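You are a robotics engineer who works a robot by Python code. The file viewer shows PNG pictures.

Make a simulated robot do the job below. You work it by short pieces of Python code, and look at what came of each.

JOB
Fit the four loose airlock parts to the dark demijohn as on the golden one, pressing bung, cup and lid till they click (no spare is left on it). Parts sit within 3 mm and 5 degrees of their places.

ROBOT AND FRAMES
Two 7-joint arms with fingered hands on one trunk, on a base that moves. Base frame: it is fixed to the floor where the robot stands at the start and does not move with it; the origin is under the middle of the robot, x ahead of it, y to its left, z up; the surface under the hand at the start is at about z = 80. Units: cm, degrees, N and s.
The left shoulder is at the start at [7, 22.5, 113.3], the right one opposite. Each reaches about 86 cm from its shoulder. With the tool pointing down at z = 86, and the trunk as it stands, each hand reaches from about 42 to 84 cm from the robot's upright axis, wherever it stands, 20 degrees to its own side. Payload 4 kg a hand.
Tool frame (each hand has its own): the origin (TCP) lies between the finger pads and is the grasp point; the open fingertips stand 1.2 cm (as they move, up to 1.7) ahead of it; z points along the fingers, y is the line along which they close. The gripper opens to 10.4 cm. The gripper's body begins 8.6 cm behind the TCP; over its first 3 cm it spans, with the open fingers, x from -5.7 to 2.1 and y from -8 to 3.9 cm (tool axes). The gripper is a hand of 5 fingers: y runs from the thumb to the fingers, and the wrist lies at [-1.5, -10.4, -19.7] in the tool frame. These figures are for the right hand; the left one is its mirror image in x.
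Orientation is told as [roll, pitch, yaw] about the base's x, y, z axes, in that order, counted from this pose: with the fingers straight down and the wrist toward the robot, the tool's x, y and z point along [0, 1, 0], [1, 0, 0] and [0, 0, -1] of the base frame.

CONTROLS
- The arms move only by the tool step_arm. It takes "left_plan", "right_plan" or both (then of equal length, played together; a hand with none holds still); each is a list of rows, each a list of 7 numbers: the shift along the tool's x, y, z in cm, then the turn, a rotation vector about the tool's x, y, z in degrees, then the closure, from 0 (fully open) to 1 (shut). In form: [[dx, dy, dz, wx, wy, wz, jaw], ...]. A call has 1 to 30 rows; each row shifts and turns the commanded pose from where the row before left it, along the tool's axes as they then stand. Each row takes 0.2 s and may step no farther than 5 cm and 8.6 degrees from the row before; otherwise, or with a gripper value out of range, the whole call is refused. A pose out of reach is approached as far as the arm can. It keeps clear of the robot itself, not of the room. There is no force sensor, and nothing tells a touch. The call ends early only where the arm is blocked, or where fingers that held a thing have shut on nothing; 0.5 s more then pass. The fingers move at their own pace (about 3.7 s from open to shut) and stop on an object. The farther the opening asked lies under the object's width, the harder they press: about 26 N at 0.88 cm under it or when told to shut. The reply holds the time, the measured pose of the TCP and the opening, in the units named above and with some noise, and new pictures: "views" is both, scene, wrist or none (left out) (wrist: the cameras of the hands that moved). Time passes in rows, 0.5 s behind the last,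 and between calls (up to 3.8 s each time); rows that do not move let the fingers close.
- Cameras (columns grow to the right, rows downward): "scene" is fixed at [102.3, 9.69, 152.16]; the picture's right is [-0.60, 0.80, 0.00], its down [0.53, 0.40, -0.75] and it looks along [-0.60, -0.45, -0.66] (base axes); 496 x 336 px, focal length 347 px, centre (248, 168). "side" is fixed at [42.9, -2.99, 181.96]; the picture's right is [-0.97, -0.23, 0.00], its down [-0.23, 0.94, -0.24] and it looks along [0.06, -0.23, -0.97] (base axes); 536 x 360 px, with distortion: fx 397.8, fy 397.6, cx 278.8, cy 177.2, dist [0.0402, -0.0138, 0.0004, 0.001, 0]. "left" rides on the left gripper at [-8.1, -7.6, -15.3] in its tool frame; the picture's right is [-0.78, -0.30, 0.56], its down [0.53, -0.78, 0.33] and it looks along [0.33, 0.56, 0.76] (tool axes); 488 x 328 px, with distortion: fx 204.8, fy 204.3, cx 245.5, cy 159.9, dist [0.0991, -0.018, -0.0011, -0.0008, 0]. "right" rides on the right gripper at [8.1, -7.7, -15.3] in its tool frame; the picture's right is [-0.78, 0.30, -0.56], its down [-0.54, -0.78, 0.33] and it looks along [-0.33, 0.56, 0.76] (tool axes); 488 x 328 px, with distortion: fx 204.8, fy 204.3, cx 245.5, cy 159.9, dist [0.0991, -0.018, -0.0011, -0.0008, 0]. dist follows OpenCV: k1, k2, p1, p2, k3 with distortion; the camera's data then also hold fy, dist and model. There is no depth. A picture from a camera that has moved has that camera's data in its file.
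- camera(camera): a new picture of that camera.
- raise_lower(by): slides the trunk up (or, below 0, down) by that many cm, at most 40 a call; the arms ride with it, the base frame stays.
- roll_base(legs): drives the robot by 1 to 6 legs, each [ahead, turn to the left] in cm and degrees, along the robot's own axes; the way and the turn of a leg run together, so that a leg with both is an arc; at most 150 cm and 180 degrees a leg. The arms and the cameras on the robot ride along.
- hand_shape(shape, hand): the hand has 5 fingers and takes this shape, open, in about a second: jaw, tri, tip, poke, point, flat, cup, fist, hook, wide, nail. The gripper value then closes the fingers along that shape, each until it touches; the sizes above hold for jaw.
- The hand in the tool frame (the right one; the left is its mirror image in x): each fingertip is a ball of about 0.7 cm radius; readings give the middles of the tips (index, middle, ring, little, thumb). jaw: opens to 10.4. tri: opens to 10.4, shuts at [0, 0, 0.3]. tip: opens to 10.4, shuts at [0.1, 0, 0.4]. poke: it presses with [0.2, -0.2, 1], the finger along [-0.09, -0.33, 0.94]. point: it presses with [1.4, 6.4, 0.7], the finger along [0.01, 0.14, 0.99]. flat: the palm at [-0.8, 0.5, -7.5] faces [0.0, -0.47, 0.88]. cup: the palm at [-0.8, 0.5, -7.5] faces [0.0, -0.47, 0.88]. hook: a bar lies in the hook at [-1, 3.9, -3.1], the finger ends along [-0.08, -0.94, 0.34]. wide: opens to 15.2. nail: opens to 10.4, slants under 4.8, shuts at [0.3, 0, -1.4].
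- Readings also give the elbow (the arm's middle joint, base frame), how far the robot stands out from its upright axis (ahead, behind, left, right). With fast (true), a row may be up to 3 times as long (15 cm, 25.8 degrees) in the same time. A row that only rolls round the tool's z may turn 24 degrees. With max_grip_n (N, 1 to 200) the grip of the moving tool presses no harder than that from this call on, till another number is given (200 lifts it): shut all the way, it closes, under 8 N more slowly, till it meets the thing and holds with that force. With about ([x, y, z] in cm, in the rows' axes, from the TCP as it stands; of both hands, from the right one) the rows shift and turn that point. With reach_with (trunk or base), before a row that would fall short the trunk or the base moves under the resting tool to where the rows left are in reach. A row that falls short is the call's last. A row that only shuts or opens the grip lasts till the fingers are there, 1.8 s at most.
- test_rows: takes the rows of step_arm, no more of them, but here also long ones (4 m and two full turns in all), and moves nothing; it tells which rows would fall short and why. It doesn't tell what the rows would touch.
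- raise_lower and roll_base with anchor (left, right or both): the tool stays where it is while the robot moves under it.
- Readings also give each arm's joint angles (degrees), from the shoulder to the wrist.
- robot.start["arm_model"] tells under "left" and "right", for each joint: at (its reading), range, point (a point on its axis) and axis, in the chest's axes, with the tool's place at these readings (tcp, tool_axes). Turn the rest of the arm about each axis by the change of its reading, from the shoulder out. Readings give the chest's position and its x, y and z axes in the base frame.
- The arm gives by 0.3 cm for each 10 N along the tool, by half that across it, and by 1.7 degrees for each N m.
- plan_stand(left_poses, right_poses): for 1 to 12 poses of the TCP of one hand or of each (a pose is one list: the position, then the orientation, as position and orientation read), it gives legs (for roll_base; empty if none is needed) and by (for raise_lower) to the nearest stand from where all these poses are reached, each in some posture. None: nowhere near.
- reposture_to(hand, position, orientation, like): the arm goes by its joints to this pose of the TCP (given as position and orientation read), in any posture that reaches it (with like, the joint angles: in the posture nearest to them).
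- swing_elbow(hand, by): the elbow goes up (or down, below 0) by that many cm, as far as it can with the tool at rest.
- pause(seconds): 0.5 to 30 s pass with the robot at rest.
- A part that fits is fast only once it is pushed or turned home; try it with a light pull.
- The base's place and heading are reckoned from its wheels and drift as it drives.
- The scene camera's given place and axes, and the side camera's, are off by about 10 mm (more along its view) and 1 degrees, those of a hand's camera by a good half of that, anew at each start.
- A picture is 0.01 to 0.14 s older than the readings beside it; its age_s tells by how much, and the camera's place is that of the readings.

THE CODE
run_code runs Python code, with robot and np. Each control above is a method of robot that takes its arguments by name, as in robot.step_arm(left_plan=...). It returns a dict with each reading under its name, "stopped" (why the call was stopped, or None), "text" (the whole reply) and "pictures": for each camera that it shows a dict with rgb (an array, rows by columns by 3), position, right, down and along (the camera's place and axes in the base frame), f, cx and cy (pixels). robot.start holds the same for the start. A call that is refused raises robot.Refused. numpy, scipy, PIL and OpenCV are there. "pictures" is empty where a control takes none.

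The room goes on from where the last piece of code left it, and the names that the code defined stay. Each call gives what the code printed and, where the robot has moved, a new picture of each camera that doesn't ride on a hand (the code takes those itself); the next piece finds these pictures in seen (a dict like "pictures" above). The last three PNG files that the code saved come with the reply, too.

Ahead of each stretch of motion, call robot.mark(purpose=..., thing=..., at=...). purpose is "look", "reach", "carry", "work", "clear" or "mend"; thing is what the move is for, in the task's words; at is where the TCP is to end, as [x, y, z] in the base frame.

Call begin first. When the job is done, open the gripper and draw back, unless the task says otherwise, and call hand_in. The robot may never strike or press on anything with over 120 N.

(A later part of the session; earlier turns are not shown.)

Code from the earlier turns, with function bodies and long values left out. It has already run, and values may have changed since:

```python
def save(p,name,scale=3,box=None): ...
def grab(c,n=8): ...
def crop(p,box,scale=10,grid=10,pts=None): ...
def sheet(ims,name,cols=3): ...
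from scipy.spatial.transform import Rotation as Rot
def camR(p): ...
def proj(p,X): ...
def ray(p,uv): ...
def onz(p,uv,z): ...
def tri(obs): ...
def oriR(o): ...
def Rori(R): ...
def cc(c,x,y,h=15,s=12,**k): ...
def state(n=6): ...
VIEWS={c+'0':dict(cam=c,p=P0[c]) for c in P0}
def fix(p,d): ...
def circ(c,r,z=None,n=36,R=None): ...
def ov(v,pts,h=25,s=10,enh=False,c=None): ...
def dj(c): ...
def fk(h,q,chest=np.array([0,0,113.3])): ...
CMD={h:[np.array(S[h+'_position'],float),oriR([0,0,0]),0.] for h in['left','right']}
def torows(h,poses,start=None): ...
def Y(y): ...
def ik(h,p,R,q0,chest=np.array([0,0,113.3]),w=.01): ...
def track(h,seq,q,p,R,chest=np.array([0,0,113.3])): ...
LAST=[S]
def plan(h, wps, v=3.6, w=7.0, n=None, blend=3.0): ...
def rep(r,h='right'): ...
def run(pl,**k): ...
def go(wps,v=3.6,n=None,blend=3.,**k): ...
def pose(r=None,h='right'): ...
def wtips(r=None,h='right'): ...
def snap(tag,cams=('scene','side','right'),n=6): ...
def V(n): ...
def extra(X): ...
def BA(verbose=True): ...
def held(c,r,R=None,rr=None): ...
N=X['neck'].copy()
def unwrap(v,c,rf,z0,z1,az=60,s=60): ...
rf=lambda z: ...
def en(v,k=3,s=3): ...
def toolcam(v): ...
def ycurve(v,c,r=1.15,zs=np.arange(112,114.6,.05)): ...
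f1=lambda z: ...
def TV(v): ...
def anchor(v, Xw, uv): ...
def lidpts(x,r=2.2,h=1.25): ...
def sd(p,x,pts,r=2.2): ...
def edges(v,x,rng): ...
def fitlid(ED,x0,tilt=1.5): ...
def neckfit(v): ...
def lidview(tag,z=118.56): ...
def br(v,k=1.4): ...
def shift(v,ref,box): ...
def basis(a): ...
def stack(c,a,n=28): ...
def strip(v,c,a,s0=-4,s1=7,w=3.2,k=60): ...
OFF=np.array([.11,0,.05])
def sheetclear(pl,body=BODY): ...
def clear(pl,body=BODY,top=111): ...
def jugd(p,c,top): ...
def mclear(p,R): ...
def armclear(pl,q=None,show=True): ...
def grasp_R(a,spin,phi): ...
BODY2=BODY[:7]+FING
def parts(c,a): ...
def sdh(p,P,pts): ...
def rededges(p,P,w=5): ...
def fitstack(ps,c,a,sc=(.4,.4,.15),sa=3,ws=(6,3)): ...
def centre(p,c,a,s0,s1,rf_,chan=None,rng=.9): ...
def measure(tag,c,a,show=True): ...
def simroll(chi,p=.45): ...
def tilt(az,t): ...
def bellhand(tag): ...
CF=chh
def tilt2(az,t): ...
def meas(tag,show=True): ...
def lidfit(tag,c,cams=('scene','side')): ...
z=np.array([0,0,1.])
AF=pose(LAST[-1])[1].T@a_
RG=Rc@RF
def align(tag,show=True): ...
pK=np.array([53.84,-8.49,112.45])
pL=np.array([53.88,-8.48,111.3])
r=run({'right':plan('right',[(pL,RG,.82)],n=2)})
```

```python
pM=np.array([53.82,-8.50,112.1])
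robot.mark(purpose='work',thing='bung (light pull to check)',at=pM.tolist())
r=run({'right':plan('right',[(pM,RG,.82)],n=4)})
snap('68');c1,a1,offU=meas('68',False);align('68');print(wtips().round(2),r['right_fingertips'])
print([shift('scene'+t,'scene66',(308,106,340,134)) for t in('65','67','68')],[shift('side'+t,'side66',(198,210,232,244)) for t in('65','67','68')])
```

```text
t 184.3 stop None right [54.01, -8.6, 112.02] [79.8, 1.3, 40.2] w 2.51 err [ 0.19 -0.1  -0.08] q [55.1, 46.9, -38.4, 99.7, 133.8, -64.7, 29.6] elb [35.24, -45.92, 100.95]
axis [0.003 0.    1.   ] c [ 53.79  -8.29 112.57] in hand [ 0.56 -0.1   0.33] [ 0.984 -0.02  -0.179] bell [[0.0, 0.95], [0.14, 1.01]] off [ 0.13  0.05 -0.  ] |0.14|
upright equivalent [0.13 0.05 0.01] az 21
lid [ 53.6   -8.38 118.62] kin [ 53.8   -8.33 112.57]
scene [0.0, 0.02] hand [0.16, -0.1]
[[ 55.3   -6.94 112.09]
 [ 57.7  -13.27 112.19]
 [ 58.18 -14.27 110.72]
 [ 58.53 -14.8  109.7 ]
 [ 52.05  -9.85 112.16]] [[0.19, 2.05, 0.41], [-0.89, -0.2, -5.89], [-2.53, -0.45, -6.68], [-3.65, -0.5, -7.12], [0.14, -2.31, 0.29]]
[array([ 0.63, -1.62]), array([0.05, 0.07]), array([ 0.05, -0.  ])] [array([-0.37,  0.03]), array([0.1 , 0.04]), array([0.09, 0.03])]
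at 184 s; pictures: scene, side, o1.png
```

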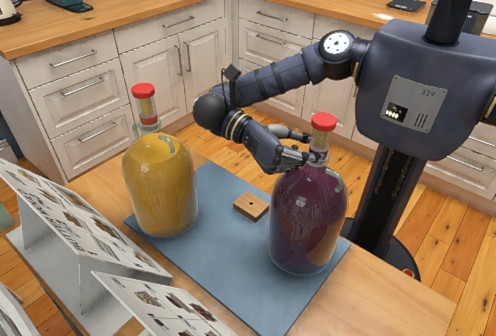

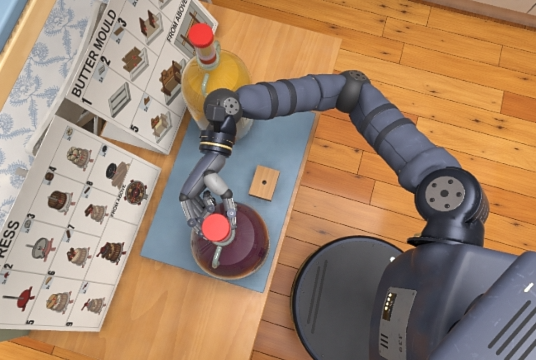

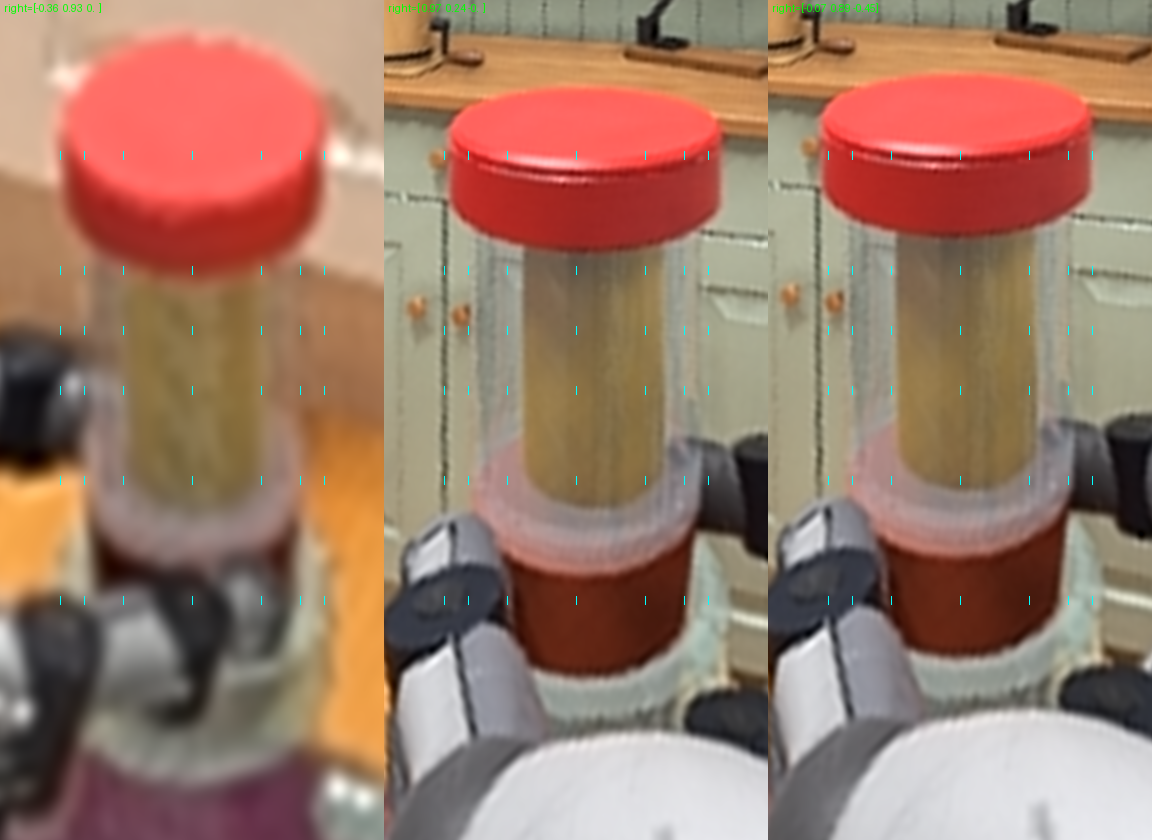

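```python
pM2=np.array([53.82,-8.50,112.35])
robot.mark(purpose='work',thing='bung (light pull to check)',at=pM2.tolist())
r=run({'right':plan('right',[(pM2,RG,.82)],n=2)})
snap('69');c1,a1,offU=meas('69',False);align('69');print(wtips().round(2),r['right_fingertips'])
print([shift('scene'+t,'scene66',(308,106,340,134)) for t in('65','68','69')],[shift('side'+t,'side66',(198,210,232,244)) for t in('65','68','69')])
```

```text
t 185.0 stop None right [54.01, -8.58, 112.13] [79.6, 1.2, 40.3] w 2.57 err [ 0.19 -0.08 -0.22] q [55.5, 46.8, -38.4, 99.6, 133.7, -64.8, 29.9] elb [35.36, -45.79, 101.19]
axis [ 0.001 -0.005  1.   ] c [ 53.79  -8.28 112.68] in hand [ 0.57 -0.12  0.33] [ 0.982 -0.024 -0.185] bell [[0.0, 0.94], [0.12, 1.01]] off [0.11 0.04 0.  ] |0.12|
upright equivalent [0.11 0.04 0.  ] az 21
lid [ 53.62  -8.37 118.63] kin [ 53.8   -8.31 112.68]
scene [0.0, 0.02] hand [0.0, -0.14]
[[ 55.25  -6.98 112.1 ]
 [ 57.71 -13.25 112.32]
 [ 58.19 -14.25 110.86]
 [ 58.55 -14.78 109.84]
 [ 52.12  -9.75 112.09]] [[0.09, 1.98, 0.41], [-0.89, -0.2, -5.89], [-2.53, -0.45, -6.68], [-3.65, -0.5, -7.12], [-0.03, -2.2, 0.34]]
[array([ 0.63, -1.62]), array([ 0.05, -0.  ]), array([ 0.02, -0.  ])] [array([-0.37,  0.03]), array([0.09, 0.03]), array([0.02, 0.01])]
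at 185 s; pictures: scene, side, o1.png
```

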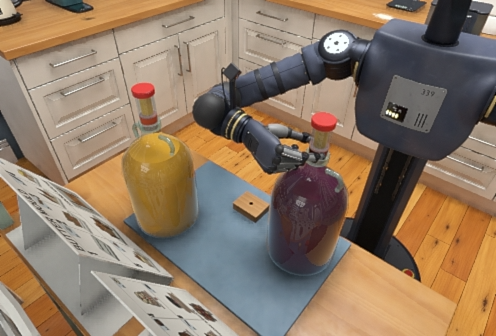

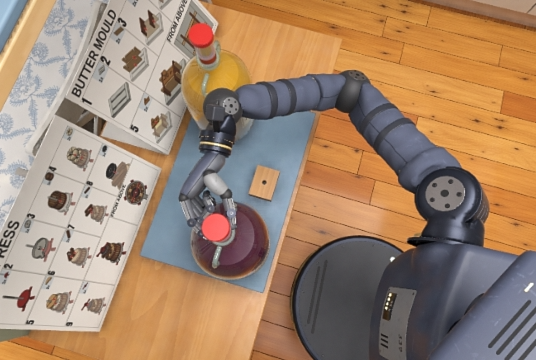

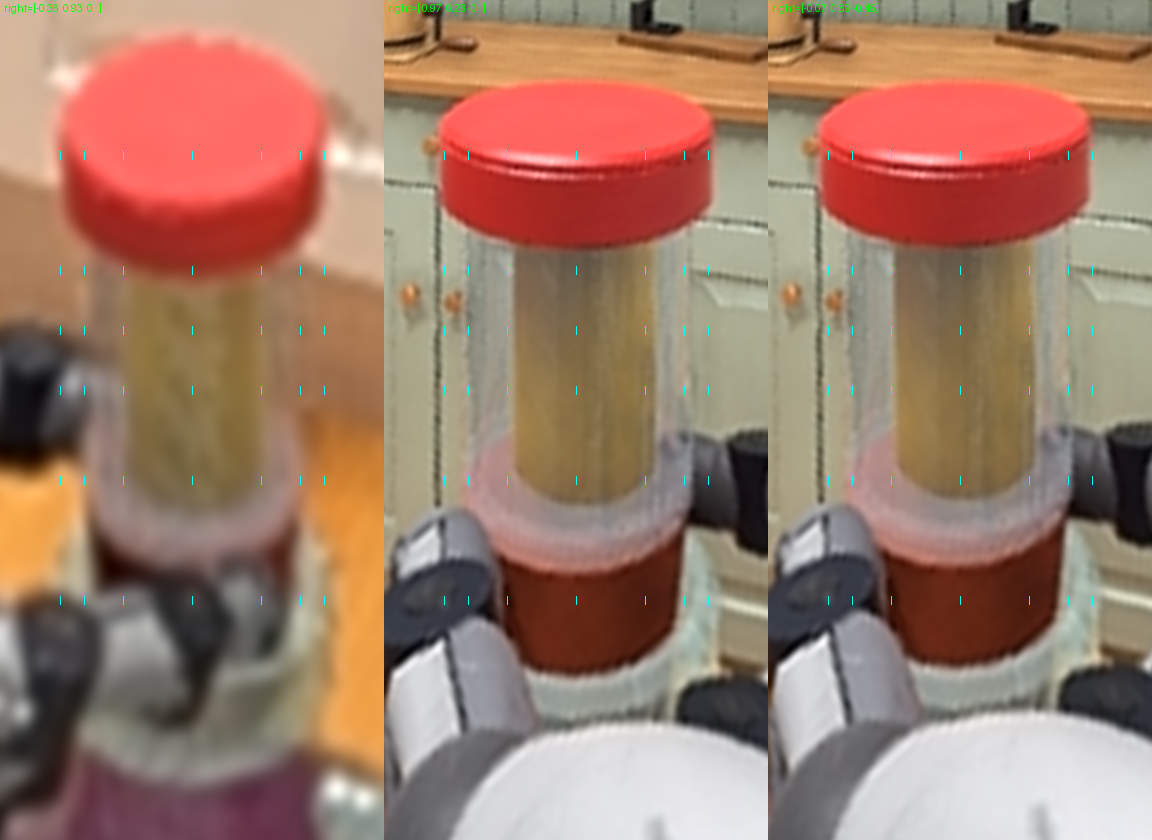

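```python
pM3=np.array([53.82,-8.50,112.5])
robot.mark(purpose='work',thing='bung (light pull to check)',at=pM3.tolist())
r=run({'right':plan('right',[(pM3,RG,.82)],n=1)})
snap('70');c1,a1,offU=meas('70',False);align('70');print(wtips().round(2),r['right_fingertips'])
print([shift('scene'+t,'scene66',(308,106,340,134)) for t in('65','69','70')],[shift('side'+t,'side66',(198,210,232,244)) for t in('65','69','70')])
```

```text
t 185.6 stop None right [54.02, -8.57, 112.18] [79.6, 1.2, 40.2] w 2.57 err [ 0.2  -0.07 -0.32] q [55.5, 46.9, -38.4, 99.8, 133.7, -64.7, 30.0] elb [35.51, -45.97, 101.21]
axis [0.033 0.011 0.999] c [ 53.8   -8.28 112.73] in hand [ 0.57 -0.3   0.43] [ 0.981  0.011 -0.194] bell [[0.0, 0.94], [0.26, 1.01]] off [ 0.25  0.09 -0.01] |0.26|
upright equivalent [0.25 0.09 0.  ] az 21
lid [ 53.62  -8.37 118.63] kin [ 53.81  -8.3  112.73]
scene [0.0, 0.02] hand [0.0, -0.24]
[[ 55.26  -6.97 112.15]
 [ 57.71 -13.24 112.37]
 [ 58.19 -14.24 110.91]
 [ 58.55 -14.78 109.89]
 [ 52.02  -9.98 112.11]] [[0.09, 1.98, 0.41], [-0.89, -0.2, -5.89], [-2.53, -0.45, -6.68], [-3.65, -0.5, -7.12], [-0.08, -2.44, 0.23]]
[array([ 0.63, -1.62]), array([ 0.02, -0.  ]), array([ 0.03, -0.  ])] [array([-0.37,  0.03]), array([0.02, 0.01]), array([0.04, 0.  ])]
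at 186 s; pictures: scene, side, o1.png
```

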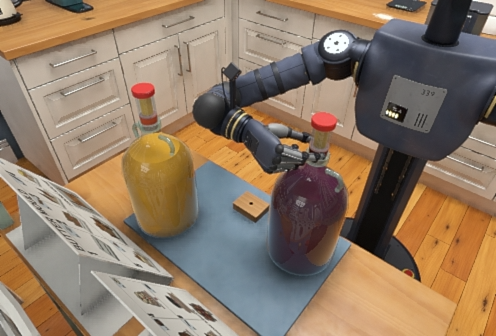

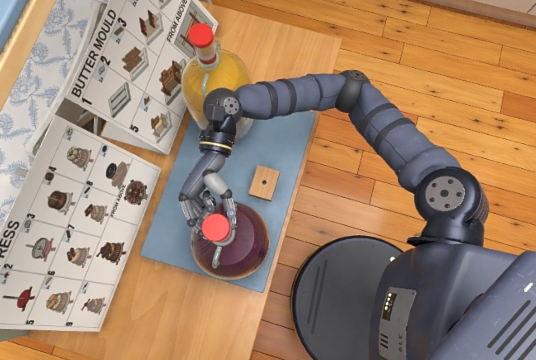

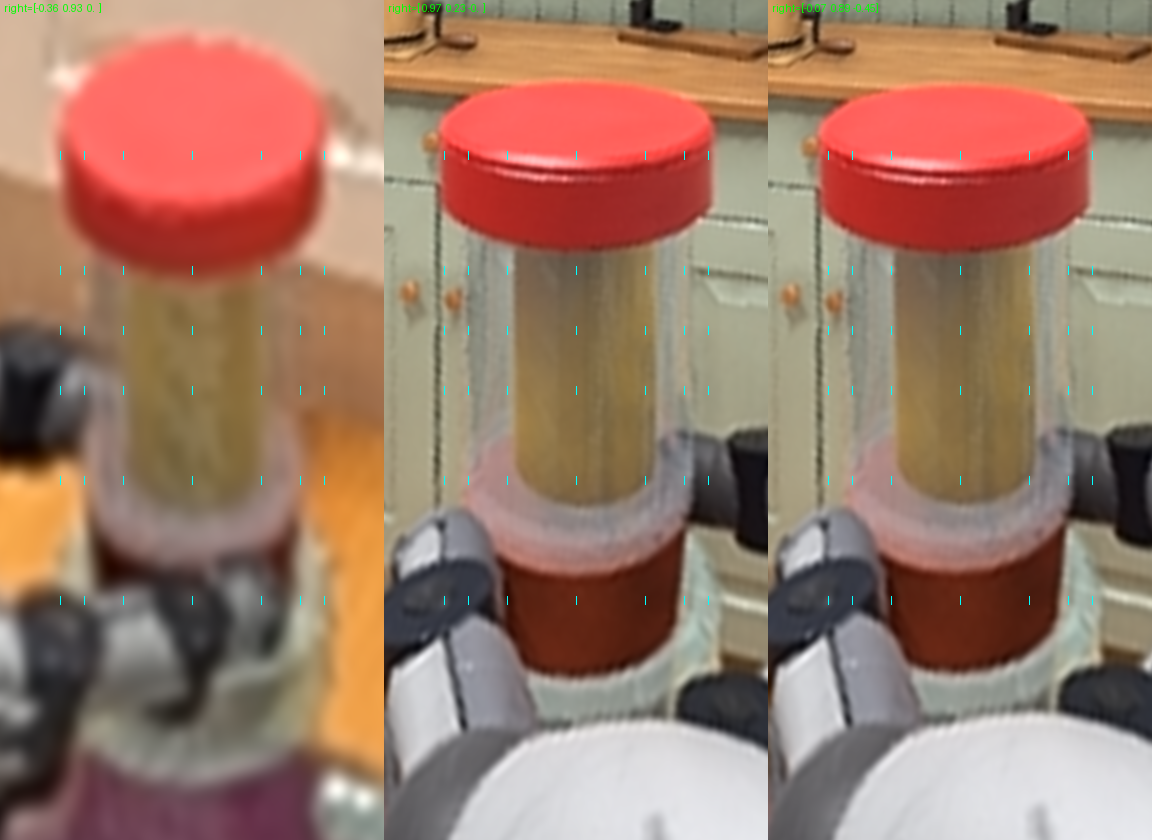

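```python
pM3=np.array([53.82,-8.50,112.75])
robot.mark(purpose='work',thing='bung (light pull to check)',at=pM3.tolist())
r=run({'right':plan('right',[(pM3,RG,.82)],n=2)})
snap('71');c1,a1,offU=meas('71',False);align('71');print(wtips().round(2),r['right_fingertips'])
print([shift('scene'+t,'scene66',(308,106,340,134)) for t in('65','70','71')],[shift('side'+t,'side66',(198,210,232,244)) for t in('65','70','71')])
print([(t,shift('right'+t,'right65',(168,140,215,190))) for t in('64','66','67','68','69','70','71')])
```

```text
t 186.5 stop None right [54.05, -8.74, 112.68] [79.7, 1.1, 40.3] w 3.05 err [ 0.23 -0.24 -0.07] q [55.9, 46.8, -38.2, 99.6, 133.9, -65.0, 30.3] elb [35.55, -45.97, 101.44]
axis [-0.067 -0.105  0.992] c [ 53.76  -8.27 113.23] in hand [ 0.58 -0.16  0.36] [ 0.967 -0.138 -0.213] bell [[0.0, 0.94], [0.12, 1.0]] off [0.11 0.05 0.01] |0.12|
upright equivalent [0.11 0.05 0.02] az 23
lid [ 53.23  -8.91 119.57] kin [ 53.84  -8.47 113.23]
scene [-0.38, 0.0] hand [-0.6, -0.02]
[[ 55.05  -7.09 113.66]
 [ 57.75 -13.41 112.86]
 [ 58.23 -14.4  111.39]
 [ 58.59 -14.93 110.37]
 [ 52.   -10.02 112.78]] [[1.11, 1.81, 0.42], [-0.89, -0.2, -5.89], [-2.53, -0.45, -6.68], [-3.65, -0.5, -7.12], [0.12, -2.39, 0.33]]
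[array([ 0.63, -1.62]), array([ 0.03, -0.  ]), array([-0.63, -7.78])] [array([-0.37,  0.03]), array([0.04, 0.  ]), array([ 2.63, -3.51])]
[('64', array([ 0.27, -0.34])), ('66', array([-4.61, -2.75])), ('67', array([-2.7 , -3.55])), ('68', array([-1.76, -1.57])), ('69', array([-0.37, -0.19])), ('70', array([0.4 , 0.56])), ('71', array([-5.53,  4.88]))]
at 186 s; pictures: scene, side, o1.png
```

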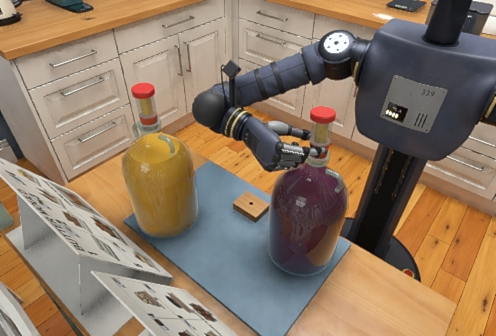

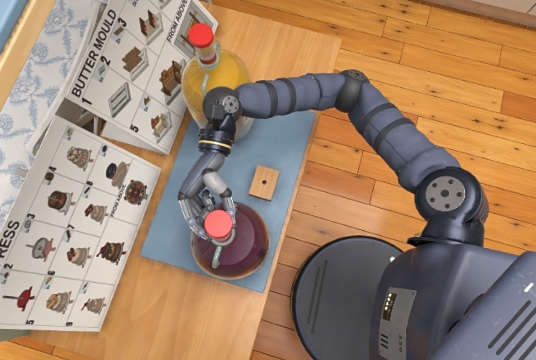

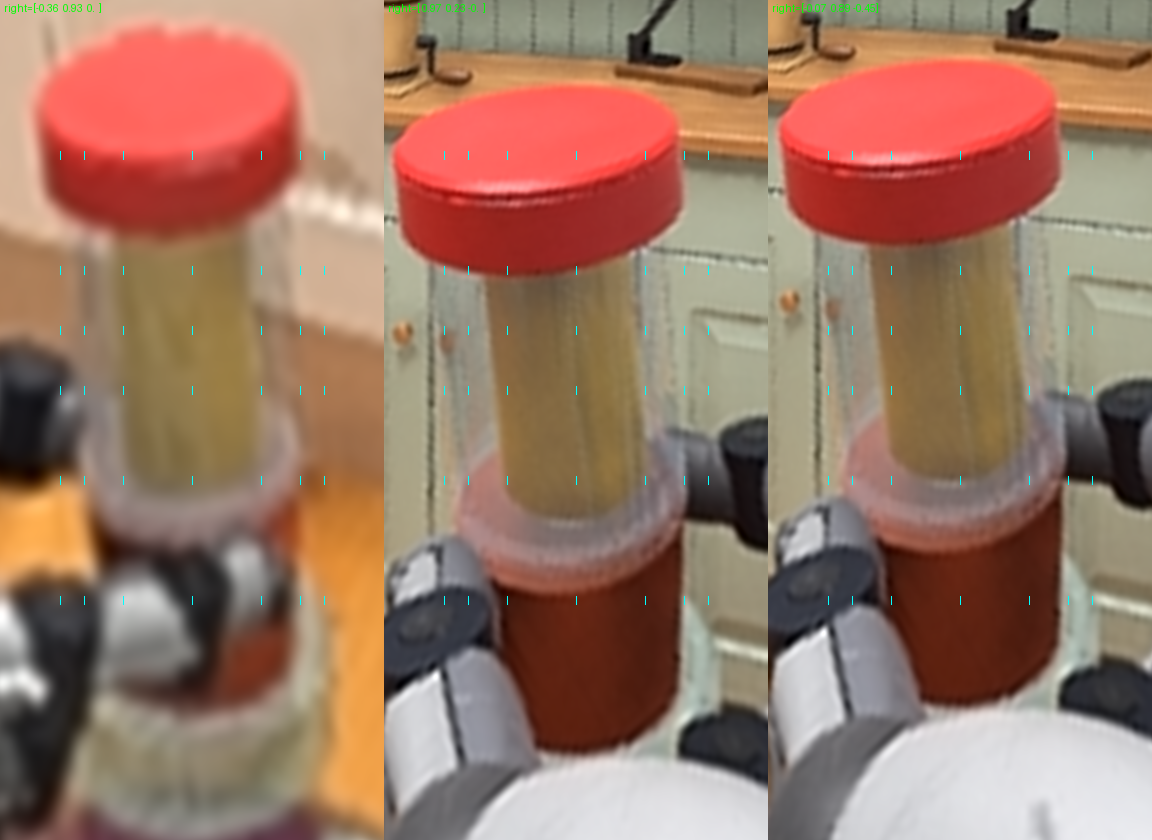

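```python
snap('72')
rr=robot.camera(camera='left');print([k for k in rr]);print(rr['text'][:900])
ims=[cc(V('scene'+t),305,146,32,8) for t in('70','72')]+[cc(V('side'+t),210,215,32,8) for t in('70','72')]
sheet(ims,'o1.png',2)
sheet([cc(V('right'+t),270,190,64,5) for t in('70','72')],'o2.png',2)
save(rr['pictures']['left'],'o3.png',2)
for r_ in LAST[-14:]: print(r_['time'],r_['right_width'],r_['right_fingertips'][0],r_['right_fingertips'][4])
```

```text
['stopped', 'text', 'taken', 'pictures']
taken
172.8 2.55 [-0.06, 1.99, 0.41] [0.1, -2.36, 0.28]
173.6 2.55 [-0.06, 1.99, 0.41] [0.1, -2.36, 0.28]
174.4 2.55 [-0.06, 1.99, 0.41] [0.1, -2.36, 0.28]
175.3 2.55 [-0.06, 1.99, 0.41] [0.1, -2.36, 0.28]
176.1 2.55 [-0.06, 1.99, 0.41] [0.1, -2.36, 0.28]
177.7 2.58 [-0.06, 1.99, 0.41] [-0.07, -2.28, 0.22]
179.2 2.51 [-0.06, 1.99, 0.41] [-0.07, -2.28, 0.22]
180.7 2.57 [-0.06, 1.99, 0.41] [-0.07, -2.28, 0.22]
182.2 2.6 [0.19, 2.0, 0.41] [0.1, -2.21, 0.23]
183.1 2.55 [0.04, 1.99, 0.42] [0.16, -2.22, 0.22]
184.3 2.51 [0.19, 2.05, 0.41] [0.14, -2.31, 0.29]
185.0 2.57 [0.09, 1.98, 0.41] [-0.03, -2.2, 0.34]
185.6 2.57 [0.09, 1.98, 0.41] [-0.08, -2.44, 0.23]
186.5 3.05 [1.11, 1.81, 0.42] [0.12, -2.39, 0.33]
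at 186 s; pictures: o1.png, o2.png, o3.png
```

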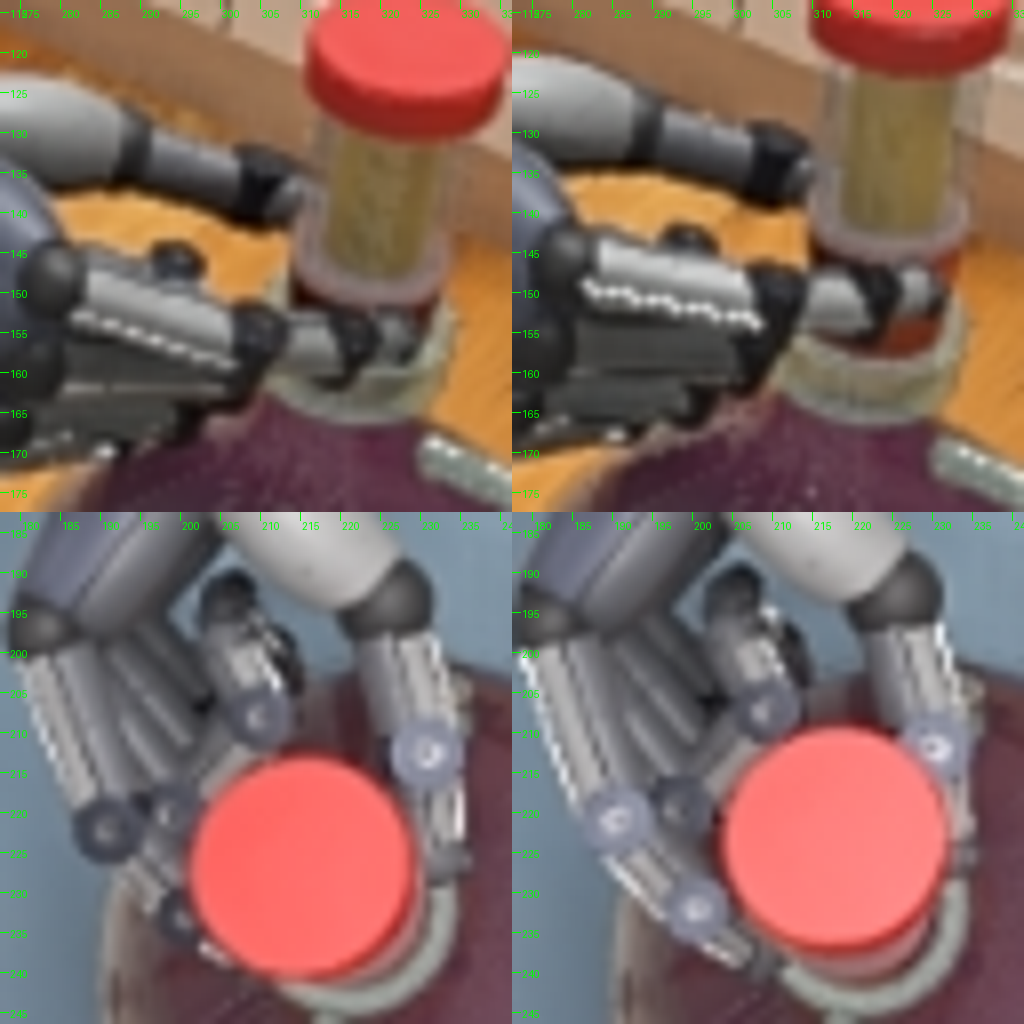

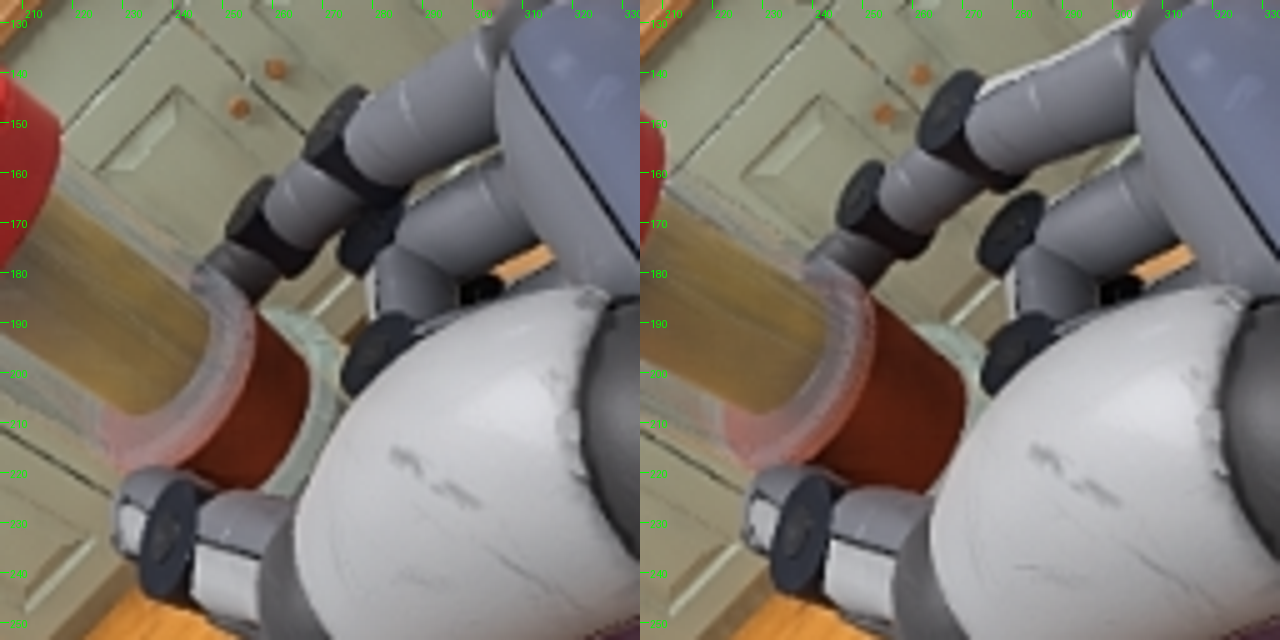

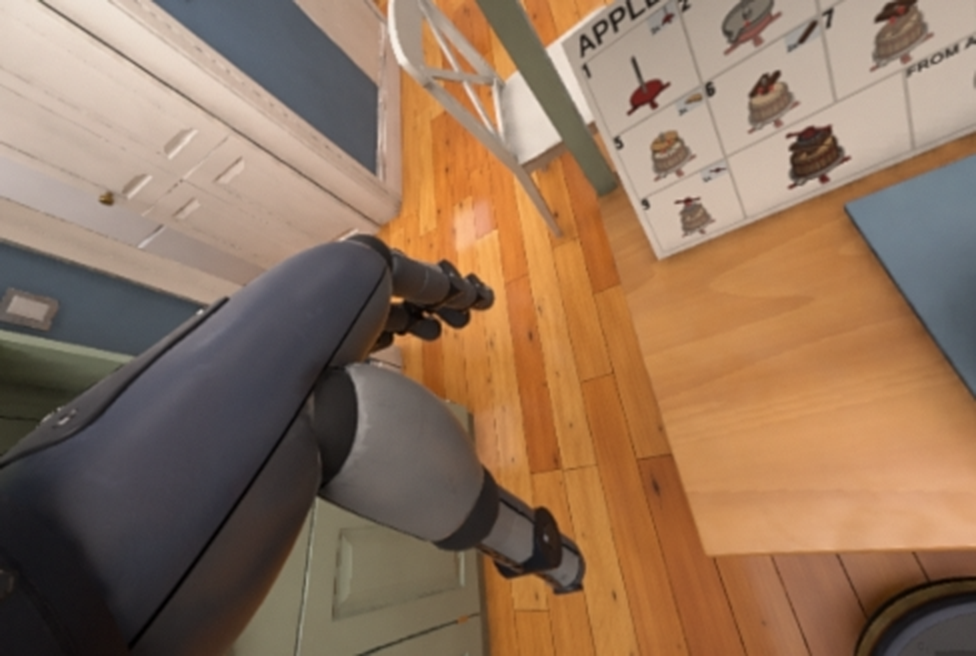

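```python
def axis(tag):
    p_,Rr=pose(VIEWS['right'+tag]['r']);ps=V('scene'+tag);ph=TV('right'+tag)
    ph['position']=Rr@ph['position']
    for k in('right','down','along'):ph[k]=Rr@ph[k]
    a=Rr@AF2;ch=Rr@CF2;c=p_+OFF+[-.2,0,0]+ch
    for it in range(3):
        M=[];b=[];o0=[]
        for p,cc_ in((ps,c),(ph,ch)):
            ol,kl,u=centre(p,cc_,a,5.0,5.8,lambda s:2.2+0*s,(.6,-1,-.6))
            ob,kb,_=centre(p,cc_,a,-.7,-.1,lambda s:1.84+.107*s,(0,-1,-.5)) if p is ps else centre(p,cc_,a,-.25,.15,lambda s:1.83+0*s,(1,-1,0),.16)
            M.append(u);b.append((ol-ob)/5.7);o0.append(ob+.3*b[-1])
        M=np.array(M+[a]);a=a+np.linalg.solve(M,b+[0]);a/=np.linalg.norm(a);c=c+M[0]*o0[0];ch=ch+M[1]*o0[1]
    ob=[centre(p,cc_,a,1.2,3.2,lambda s:1.15+0*s,(.3,.3,-1)) for p,cc_ in((ps,c),(ph,ch))]
    off=np.linalg.solve(np.array([ob[0][2],ob[1][2],a]),[ob[0][0],ob[1][0],0])
    L=lidfit(tag,c+6*a-[0,0,6])
    print(tag,'axis',a.round(3),'c',c.round(2),'lid',L.round(2),'lid-6a',(L-6*a).round(2),'in hand',(Rr.T@ch).round(2),(Rr.T@a).round(3),'bell',off.round(2))
    sheet([strip(ps,c,a,-5,7.5,k=70),strip(ph,ch,a,-5,7.5,k=70)],'o1.png',2)
    return c,a,L
CF2=np.array([.92,-.18,.27]);AF2=np.array([.967,-.135,-.213])
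c,a,L=axis('72')
def lev(c,a,frac,tz,pc=None):
    p0,R0,_=CMD['right'];Rc=Rot.from_rotvec(np.cross(a,z)*frac).as_matrix()
    tgt=np.array([53.63,-8.36,tz])
    return (p0+(tgt-c)+R0@CF2-Rc@R0@CF2,Rc@R0,.82)
cT=L-6*a
W=lev(cT,a,1,112.62);print(W[0],Rori(W[1]));clear([W],BODY2);armclear([W])
W=lev(cT,a,.5,cT[2]);print(W[0],Rori(W[1]))
if np.linalg.norm(W[0]-CMD['right'][0])<.3:
    robot.mark(purpose='mend',thing='airlock stack (level it over the neck)',at=W[0].tolist())
    r=run({'right':plan('right',[W],n=4)});print(r['right_fingertips'])
    snap('73');c,a,L=axis('73');print(shift('right73','right72',(165,142,212,192)))
```

```text
72 axis [-0.055 -0.122  0.991] c [ 53.45  -8.29 113.61] lid [ 53.23  -8.92 119.57] lid-6a [ 53.56  -8.18 113.63] in hand [ 0.92 -0.23  0.29] [ 0.962 -0.14  -0.233] bell [ 0.15 -0.02  0.01]
[ 53.84258872  -8.77923132 111.75471982] [76.18861323  7.80139163 39.75857493]
dark [17.1, 15.0, 8.6, 3.8, 2.9, 4.3, 3.8, 2.5, 0.8, 2.0, 2.6, 1.9, 2.6, 2.7, 3.6, 4.8, 5.9]
gold [16.3, 7.3, 12.4, 17.2, 21.4, 21.3, 21.6, 25.9, 25.7, 24.8, 24.4, 23.8, 22.7, 22.3, 21.5, 19.3, 16.6]
forearm dark/gold [15.1  7.4] q [ 60.  48. -42. 100. 131. -68.  36.] elb [ 36. -46. 103.] e 0.00
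[ 53.8660529   -8.7274693  112.75437684] [77.86289745  4.35167904 39.93590219]
t 187.9 stop None right [54.13, -8.91, 112.75] [77.9, 4.5, 40.0] w 2.65 err [ 0.26 -0.18 -0.  ] q [58.6, 47.4, -39.8, 99.2, 132.4, -66.7, 33.8] elb [35.63, -45.96, 102.7]
[[0.19, 2.08, 0.49], [-0.89, -0.2, -5.89], [-2.53, -0.45, -6.68], [-3.65, -0.5, -7.12], [0.29, -2.24, 0.32]]
73 axis [0.094 0.105 0.99 ] c [ 53.64  -8.59 113.65] lid [ 54.31  -7.97 119.55] lid-6a [ 53.74  -8.59 113.61] in hand [ 0.92 -0.02  0.2 ] [ 0.98   0.061 -0.19 ] bell [ 0.07  0.15 -0.02]
[  6.56 -11.71]
at 188 s; pictures: scene, side, o1.png
```

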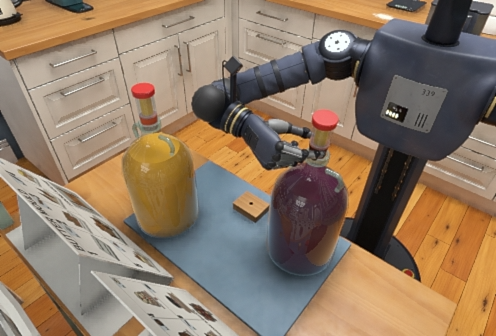

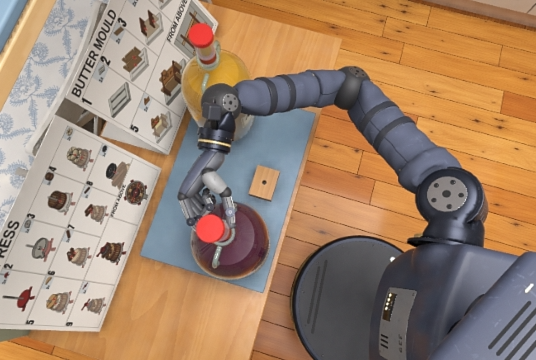

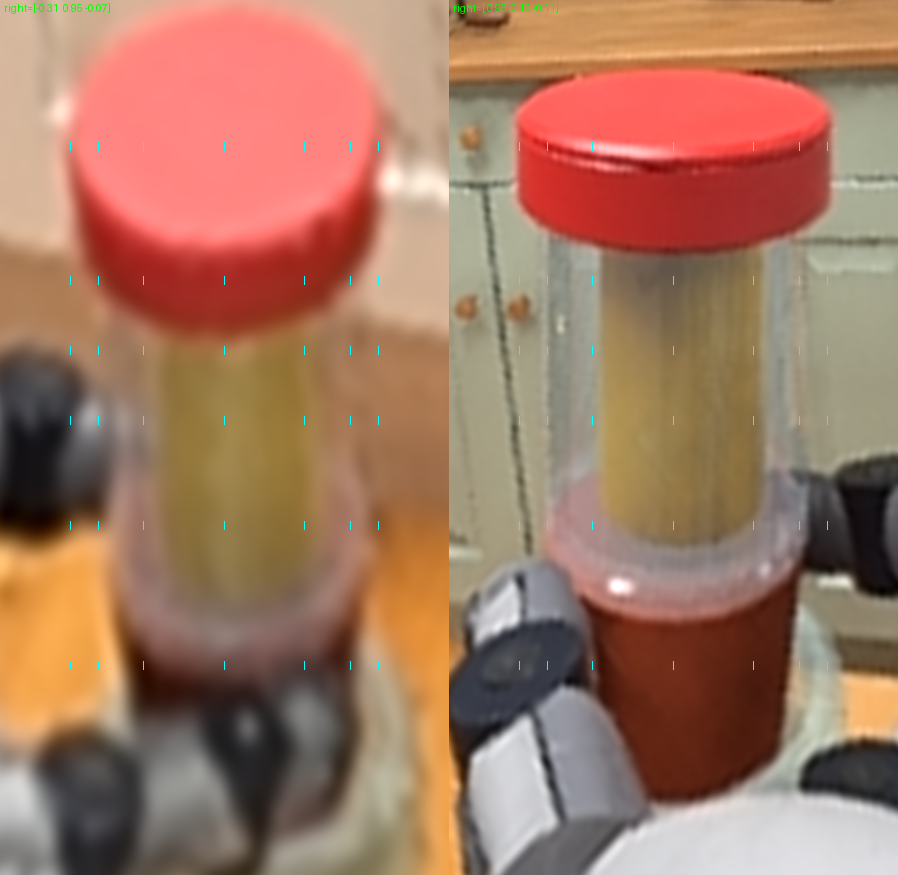

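```python
pU=np.array([53.83,-8.52,115.3])
robot.mark(purpose='mend',thing='bung (lift clear of the neck)',at=pU.tolist())
r=run({'right':plan('right',[(pU,RG,.82)],n=7)});print(r['right_fingertips'])
CF2=CF.copy();AF2=AF.copy()
snap('74');c,a,L=axis('74');print(shift('right74','right65',(168,140,215,190)))
```

```text
t 189.6 stop None right [54.11, -8.67, 115.29] [79.5, 1.1, 40.2] w 2.52 err [ 0.28 -0.15 -0.01] q [59.8, 46.9, -38.7, 99.1, 134.6, -65.2, 33.0] elb [36.21, -45.68, 102.83]
[[0.0, 1.95, 0.37], [-0.89, -0.2, -5.89], [-2.53, -0.45, -6.68], [-3.65, -0.5, -7.12], [0.13, -2.35, 0.26]]
74 axis [0.021 0.049 0.999] c [ 53.76  -8.48 115.79] lid [ 53.87  -8.25 121.82] lid-6a [ 53.74  -8.55 115.82] in hand [ 0.56 -0.05  0.3 ] [ 0.987  0.029 -0.159] bell [ 0.1   0.1  -0.01]
[-0.24 -3.67]
at 190 s; pictures: scene, side, o1.png
```

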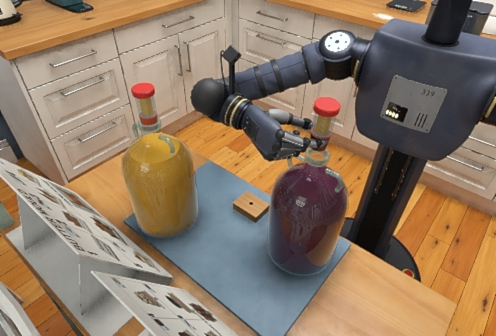

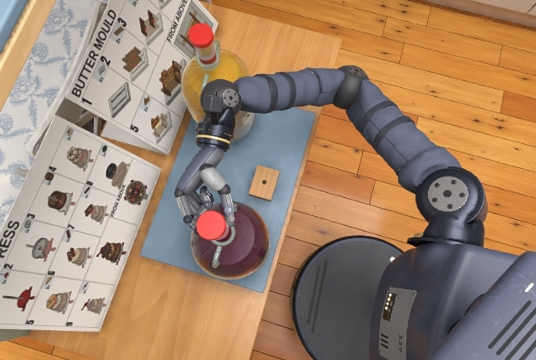

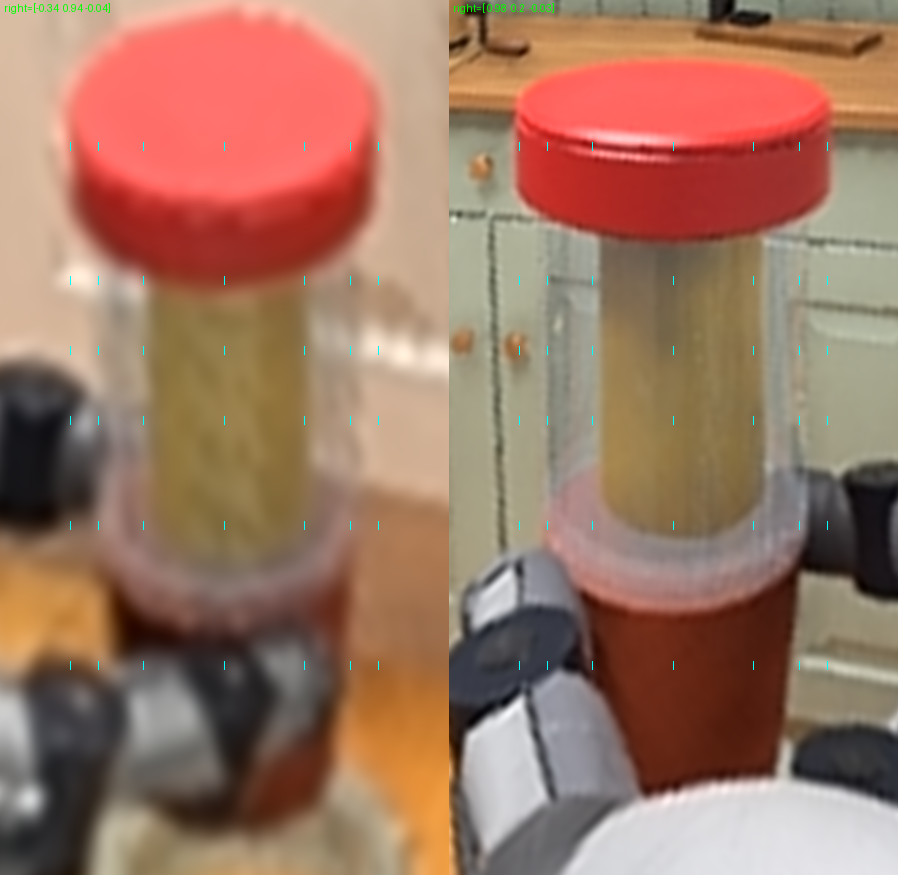

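```python
W=lev(np.array([53.72,-8.49,115.82]),np.array([.024,.043,.999]),1,114.45);print(W[0],Rori(W[1]))
robot.mark(purpose='mend',thing='bung back into the dark demijohn neck',at=W[0].tolist())
r=run({'right':plan('right',[W],n=5)});print(r['right_fingertips'])
AF2=np.array([.987,.029,-.159]);CF2=np.array([.56,-.05,.3])
snap('75');c,a,L=axis('75');align('75')
ov('side75',[circ(N,1.68,n=28),circ(N,2.3,n=28)],34,10).save('o2.png')
```

```text
[ 53.75197187  -8.36855039 113.92670007] [80.52486561 -1.73894728 40.00456146]
t 190.8 stop None right [53.98, -8.5, 113.83] [80.6, -1.4, 40.0] w 2.52 err [ 0.23 -0.13 -0.1 ] q [56.0, 46.6, -37.4, 100.1, 135.1, -63.5, 29.3] elb [35.42, -45.75, 101.49]
[[0.0, 1.95, 0.37], [-0.89, -0.2, -5.89], [-2.53, -0.45, -6.68], [-3.65, -0.5, -7.12], [-0.14, -2.31, 0.31]]
75 axis [-0.032 -0.025  0.999] c [ 53.59  -8.23 114.38] lid [ 53.39  -8.39 120.51] lid-6a [ 53.58  -8.24 114.52] in hand [ 0.56 -0.08  0.32] [ 0.987 -0.016 -0.162] bell [0.11 0.06 0.01]
lid [ 53.39  -8.39 120.51] kin [ 53.76  -8.25 114.38]
scene [0.08, 0.16] hand [-0.28, -0.08]
at 191 s; pictures: scene, side, o1.png, o2.png
```

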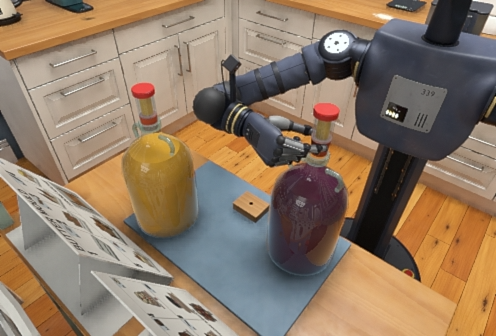

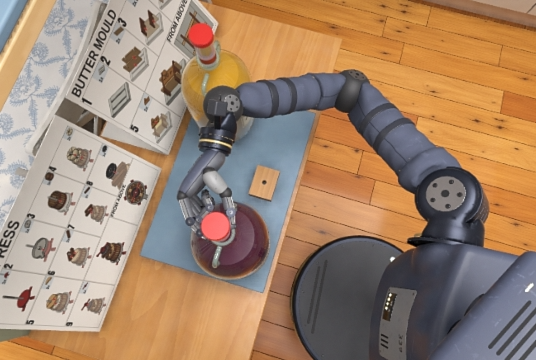

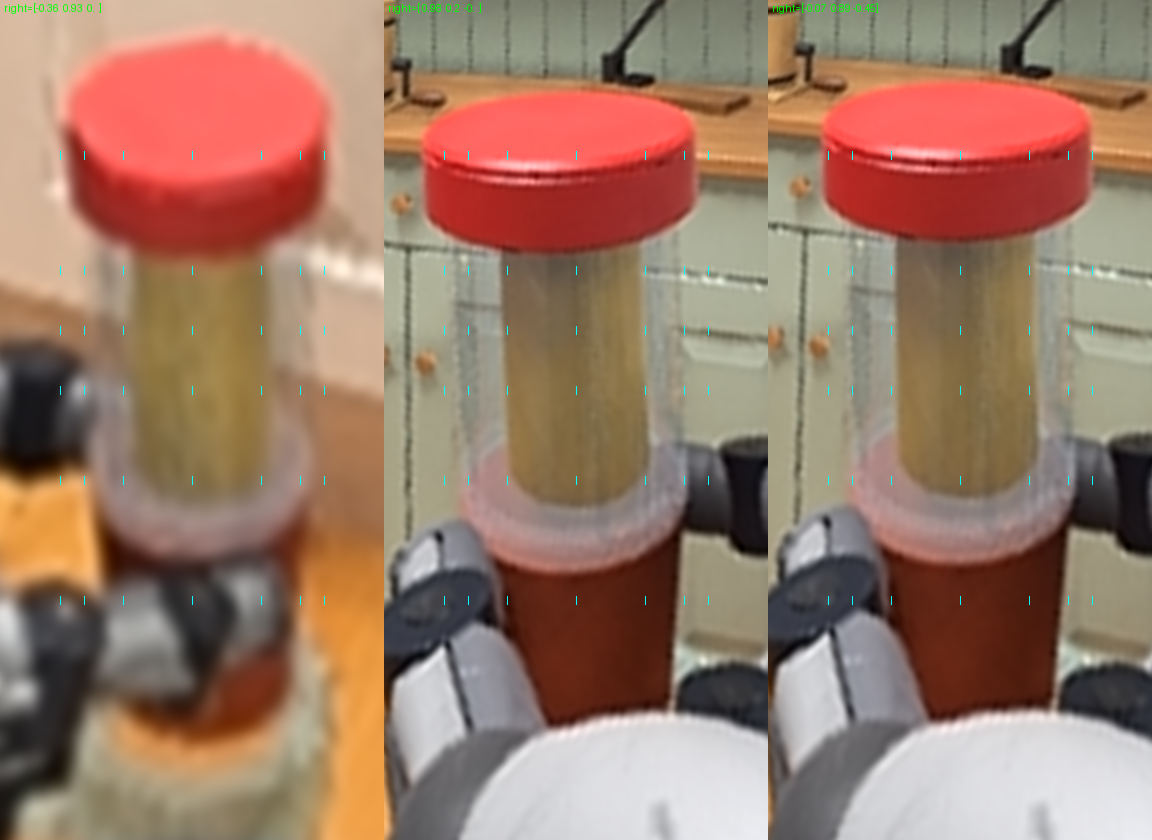

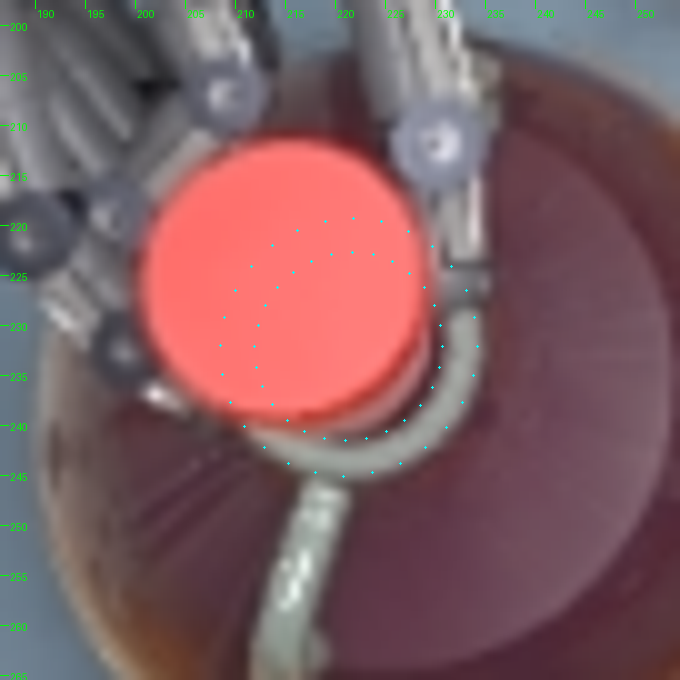

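```python
RH=oriR([79.9,0.5,40.0]);pJ2=np.array([53.83,-8.50,113.85])
robot.mark(purpose='mend',thing='bung back into the dark demijohn neck',at=pJ2.tolist())
r=run({'right':plan('right',[(pJ2,RH,.82)],n=4)});print(r['right_fingertips'])
AF2=AF.copy();CF2=CF.copy()
snap('76');c,a,L=axis('76');align('76');print('bottom',(L-9.1*a).round(2))
```

```text
t 191.7 stop None right [53.99, -8.69, 113.88] [80.1, 0.4, 40.1] w 2.52 err [ 0.16 -0.19  0.03] q [56.9, 47.0, -38.1, 99.9, 134.6, -64.2, 30.9] elb [35.48, -45.92, 101.7]
[[0.0, 1.95, 0.37], [-0.89, -0.2, -5.89], [-2.53, -0.45, -6.68], [-3.65, -0.5, -7.12], [-0.14, -2.31, 0.31]]
76 axis [-0.013 -0.009  1.   ] c [ 53.56  -8.35 114.42] lid [ 53.5   -8.39 120.4 ] lid-6a [ 53.58  -8.34 114.4 ] in hand [ 0.56 -0.08  0.32] [ 0.985 -0.023 -0.17 ] bell [0.11 0.06 0.  ]
lid [ 53.51  -8.39 120.4 ] kin [ 53.78  -8.43 114.43]
scene [0.02, 0.04] hand [-0.06, 0.02]
bottom [ 53.63  -8.31 111.3 ]
at 192 s; pictures: scene, side, o1.png
```

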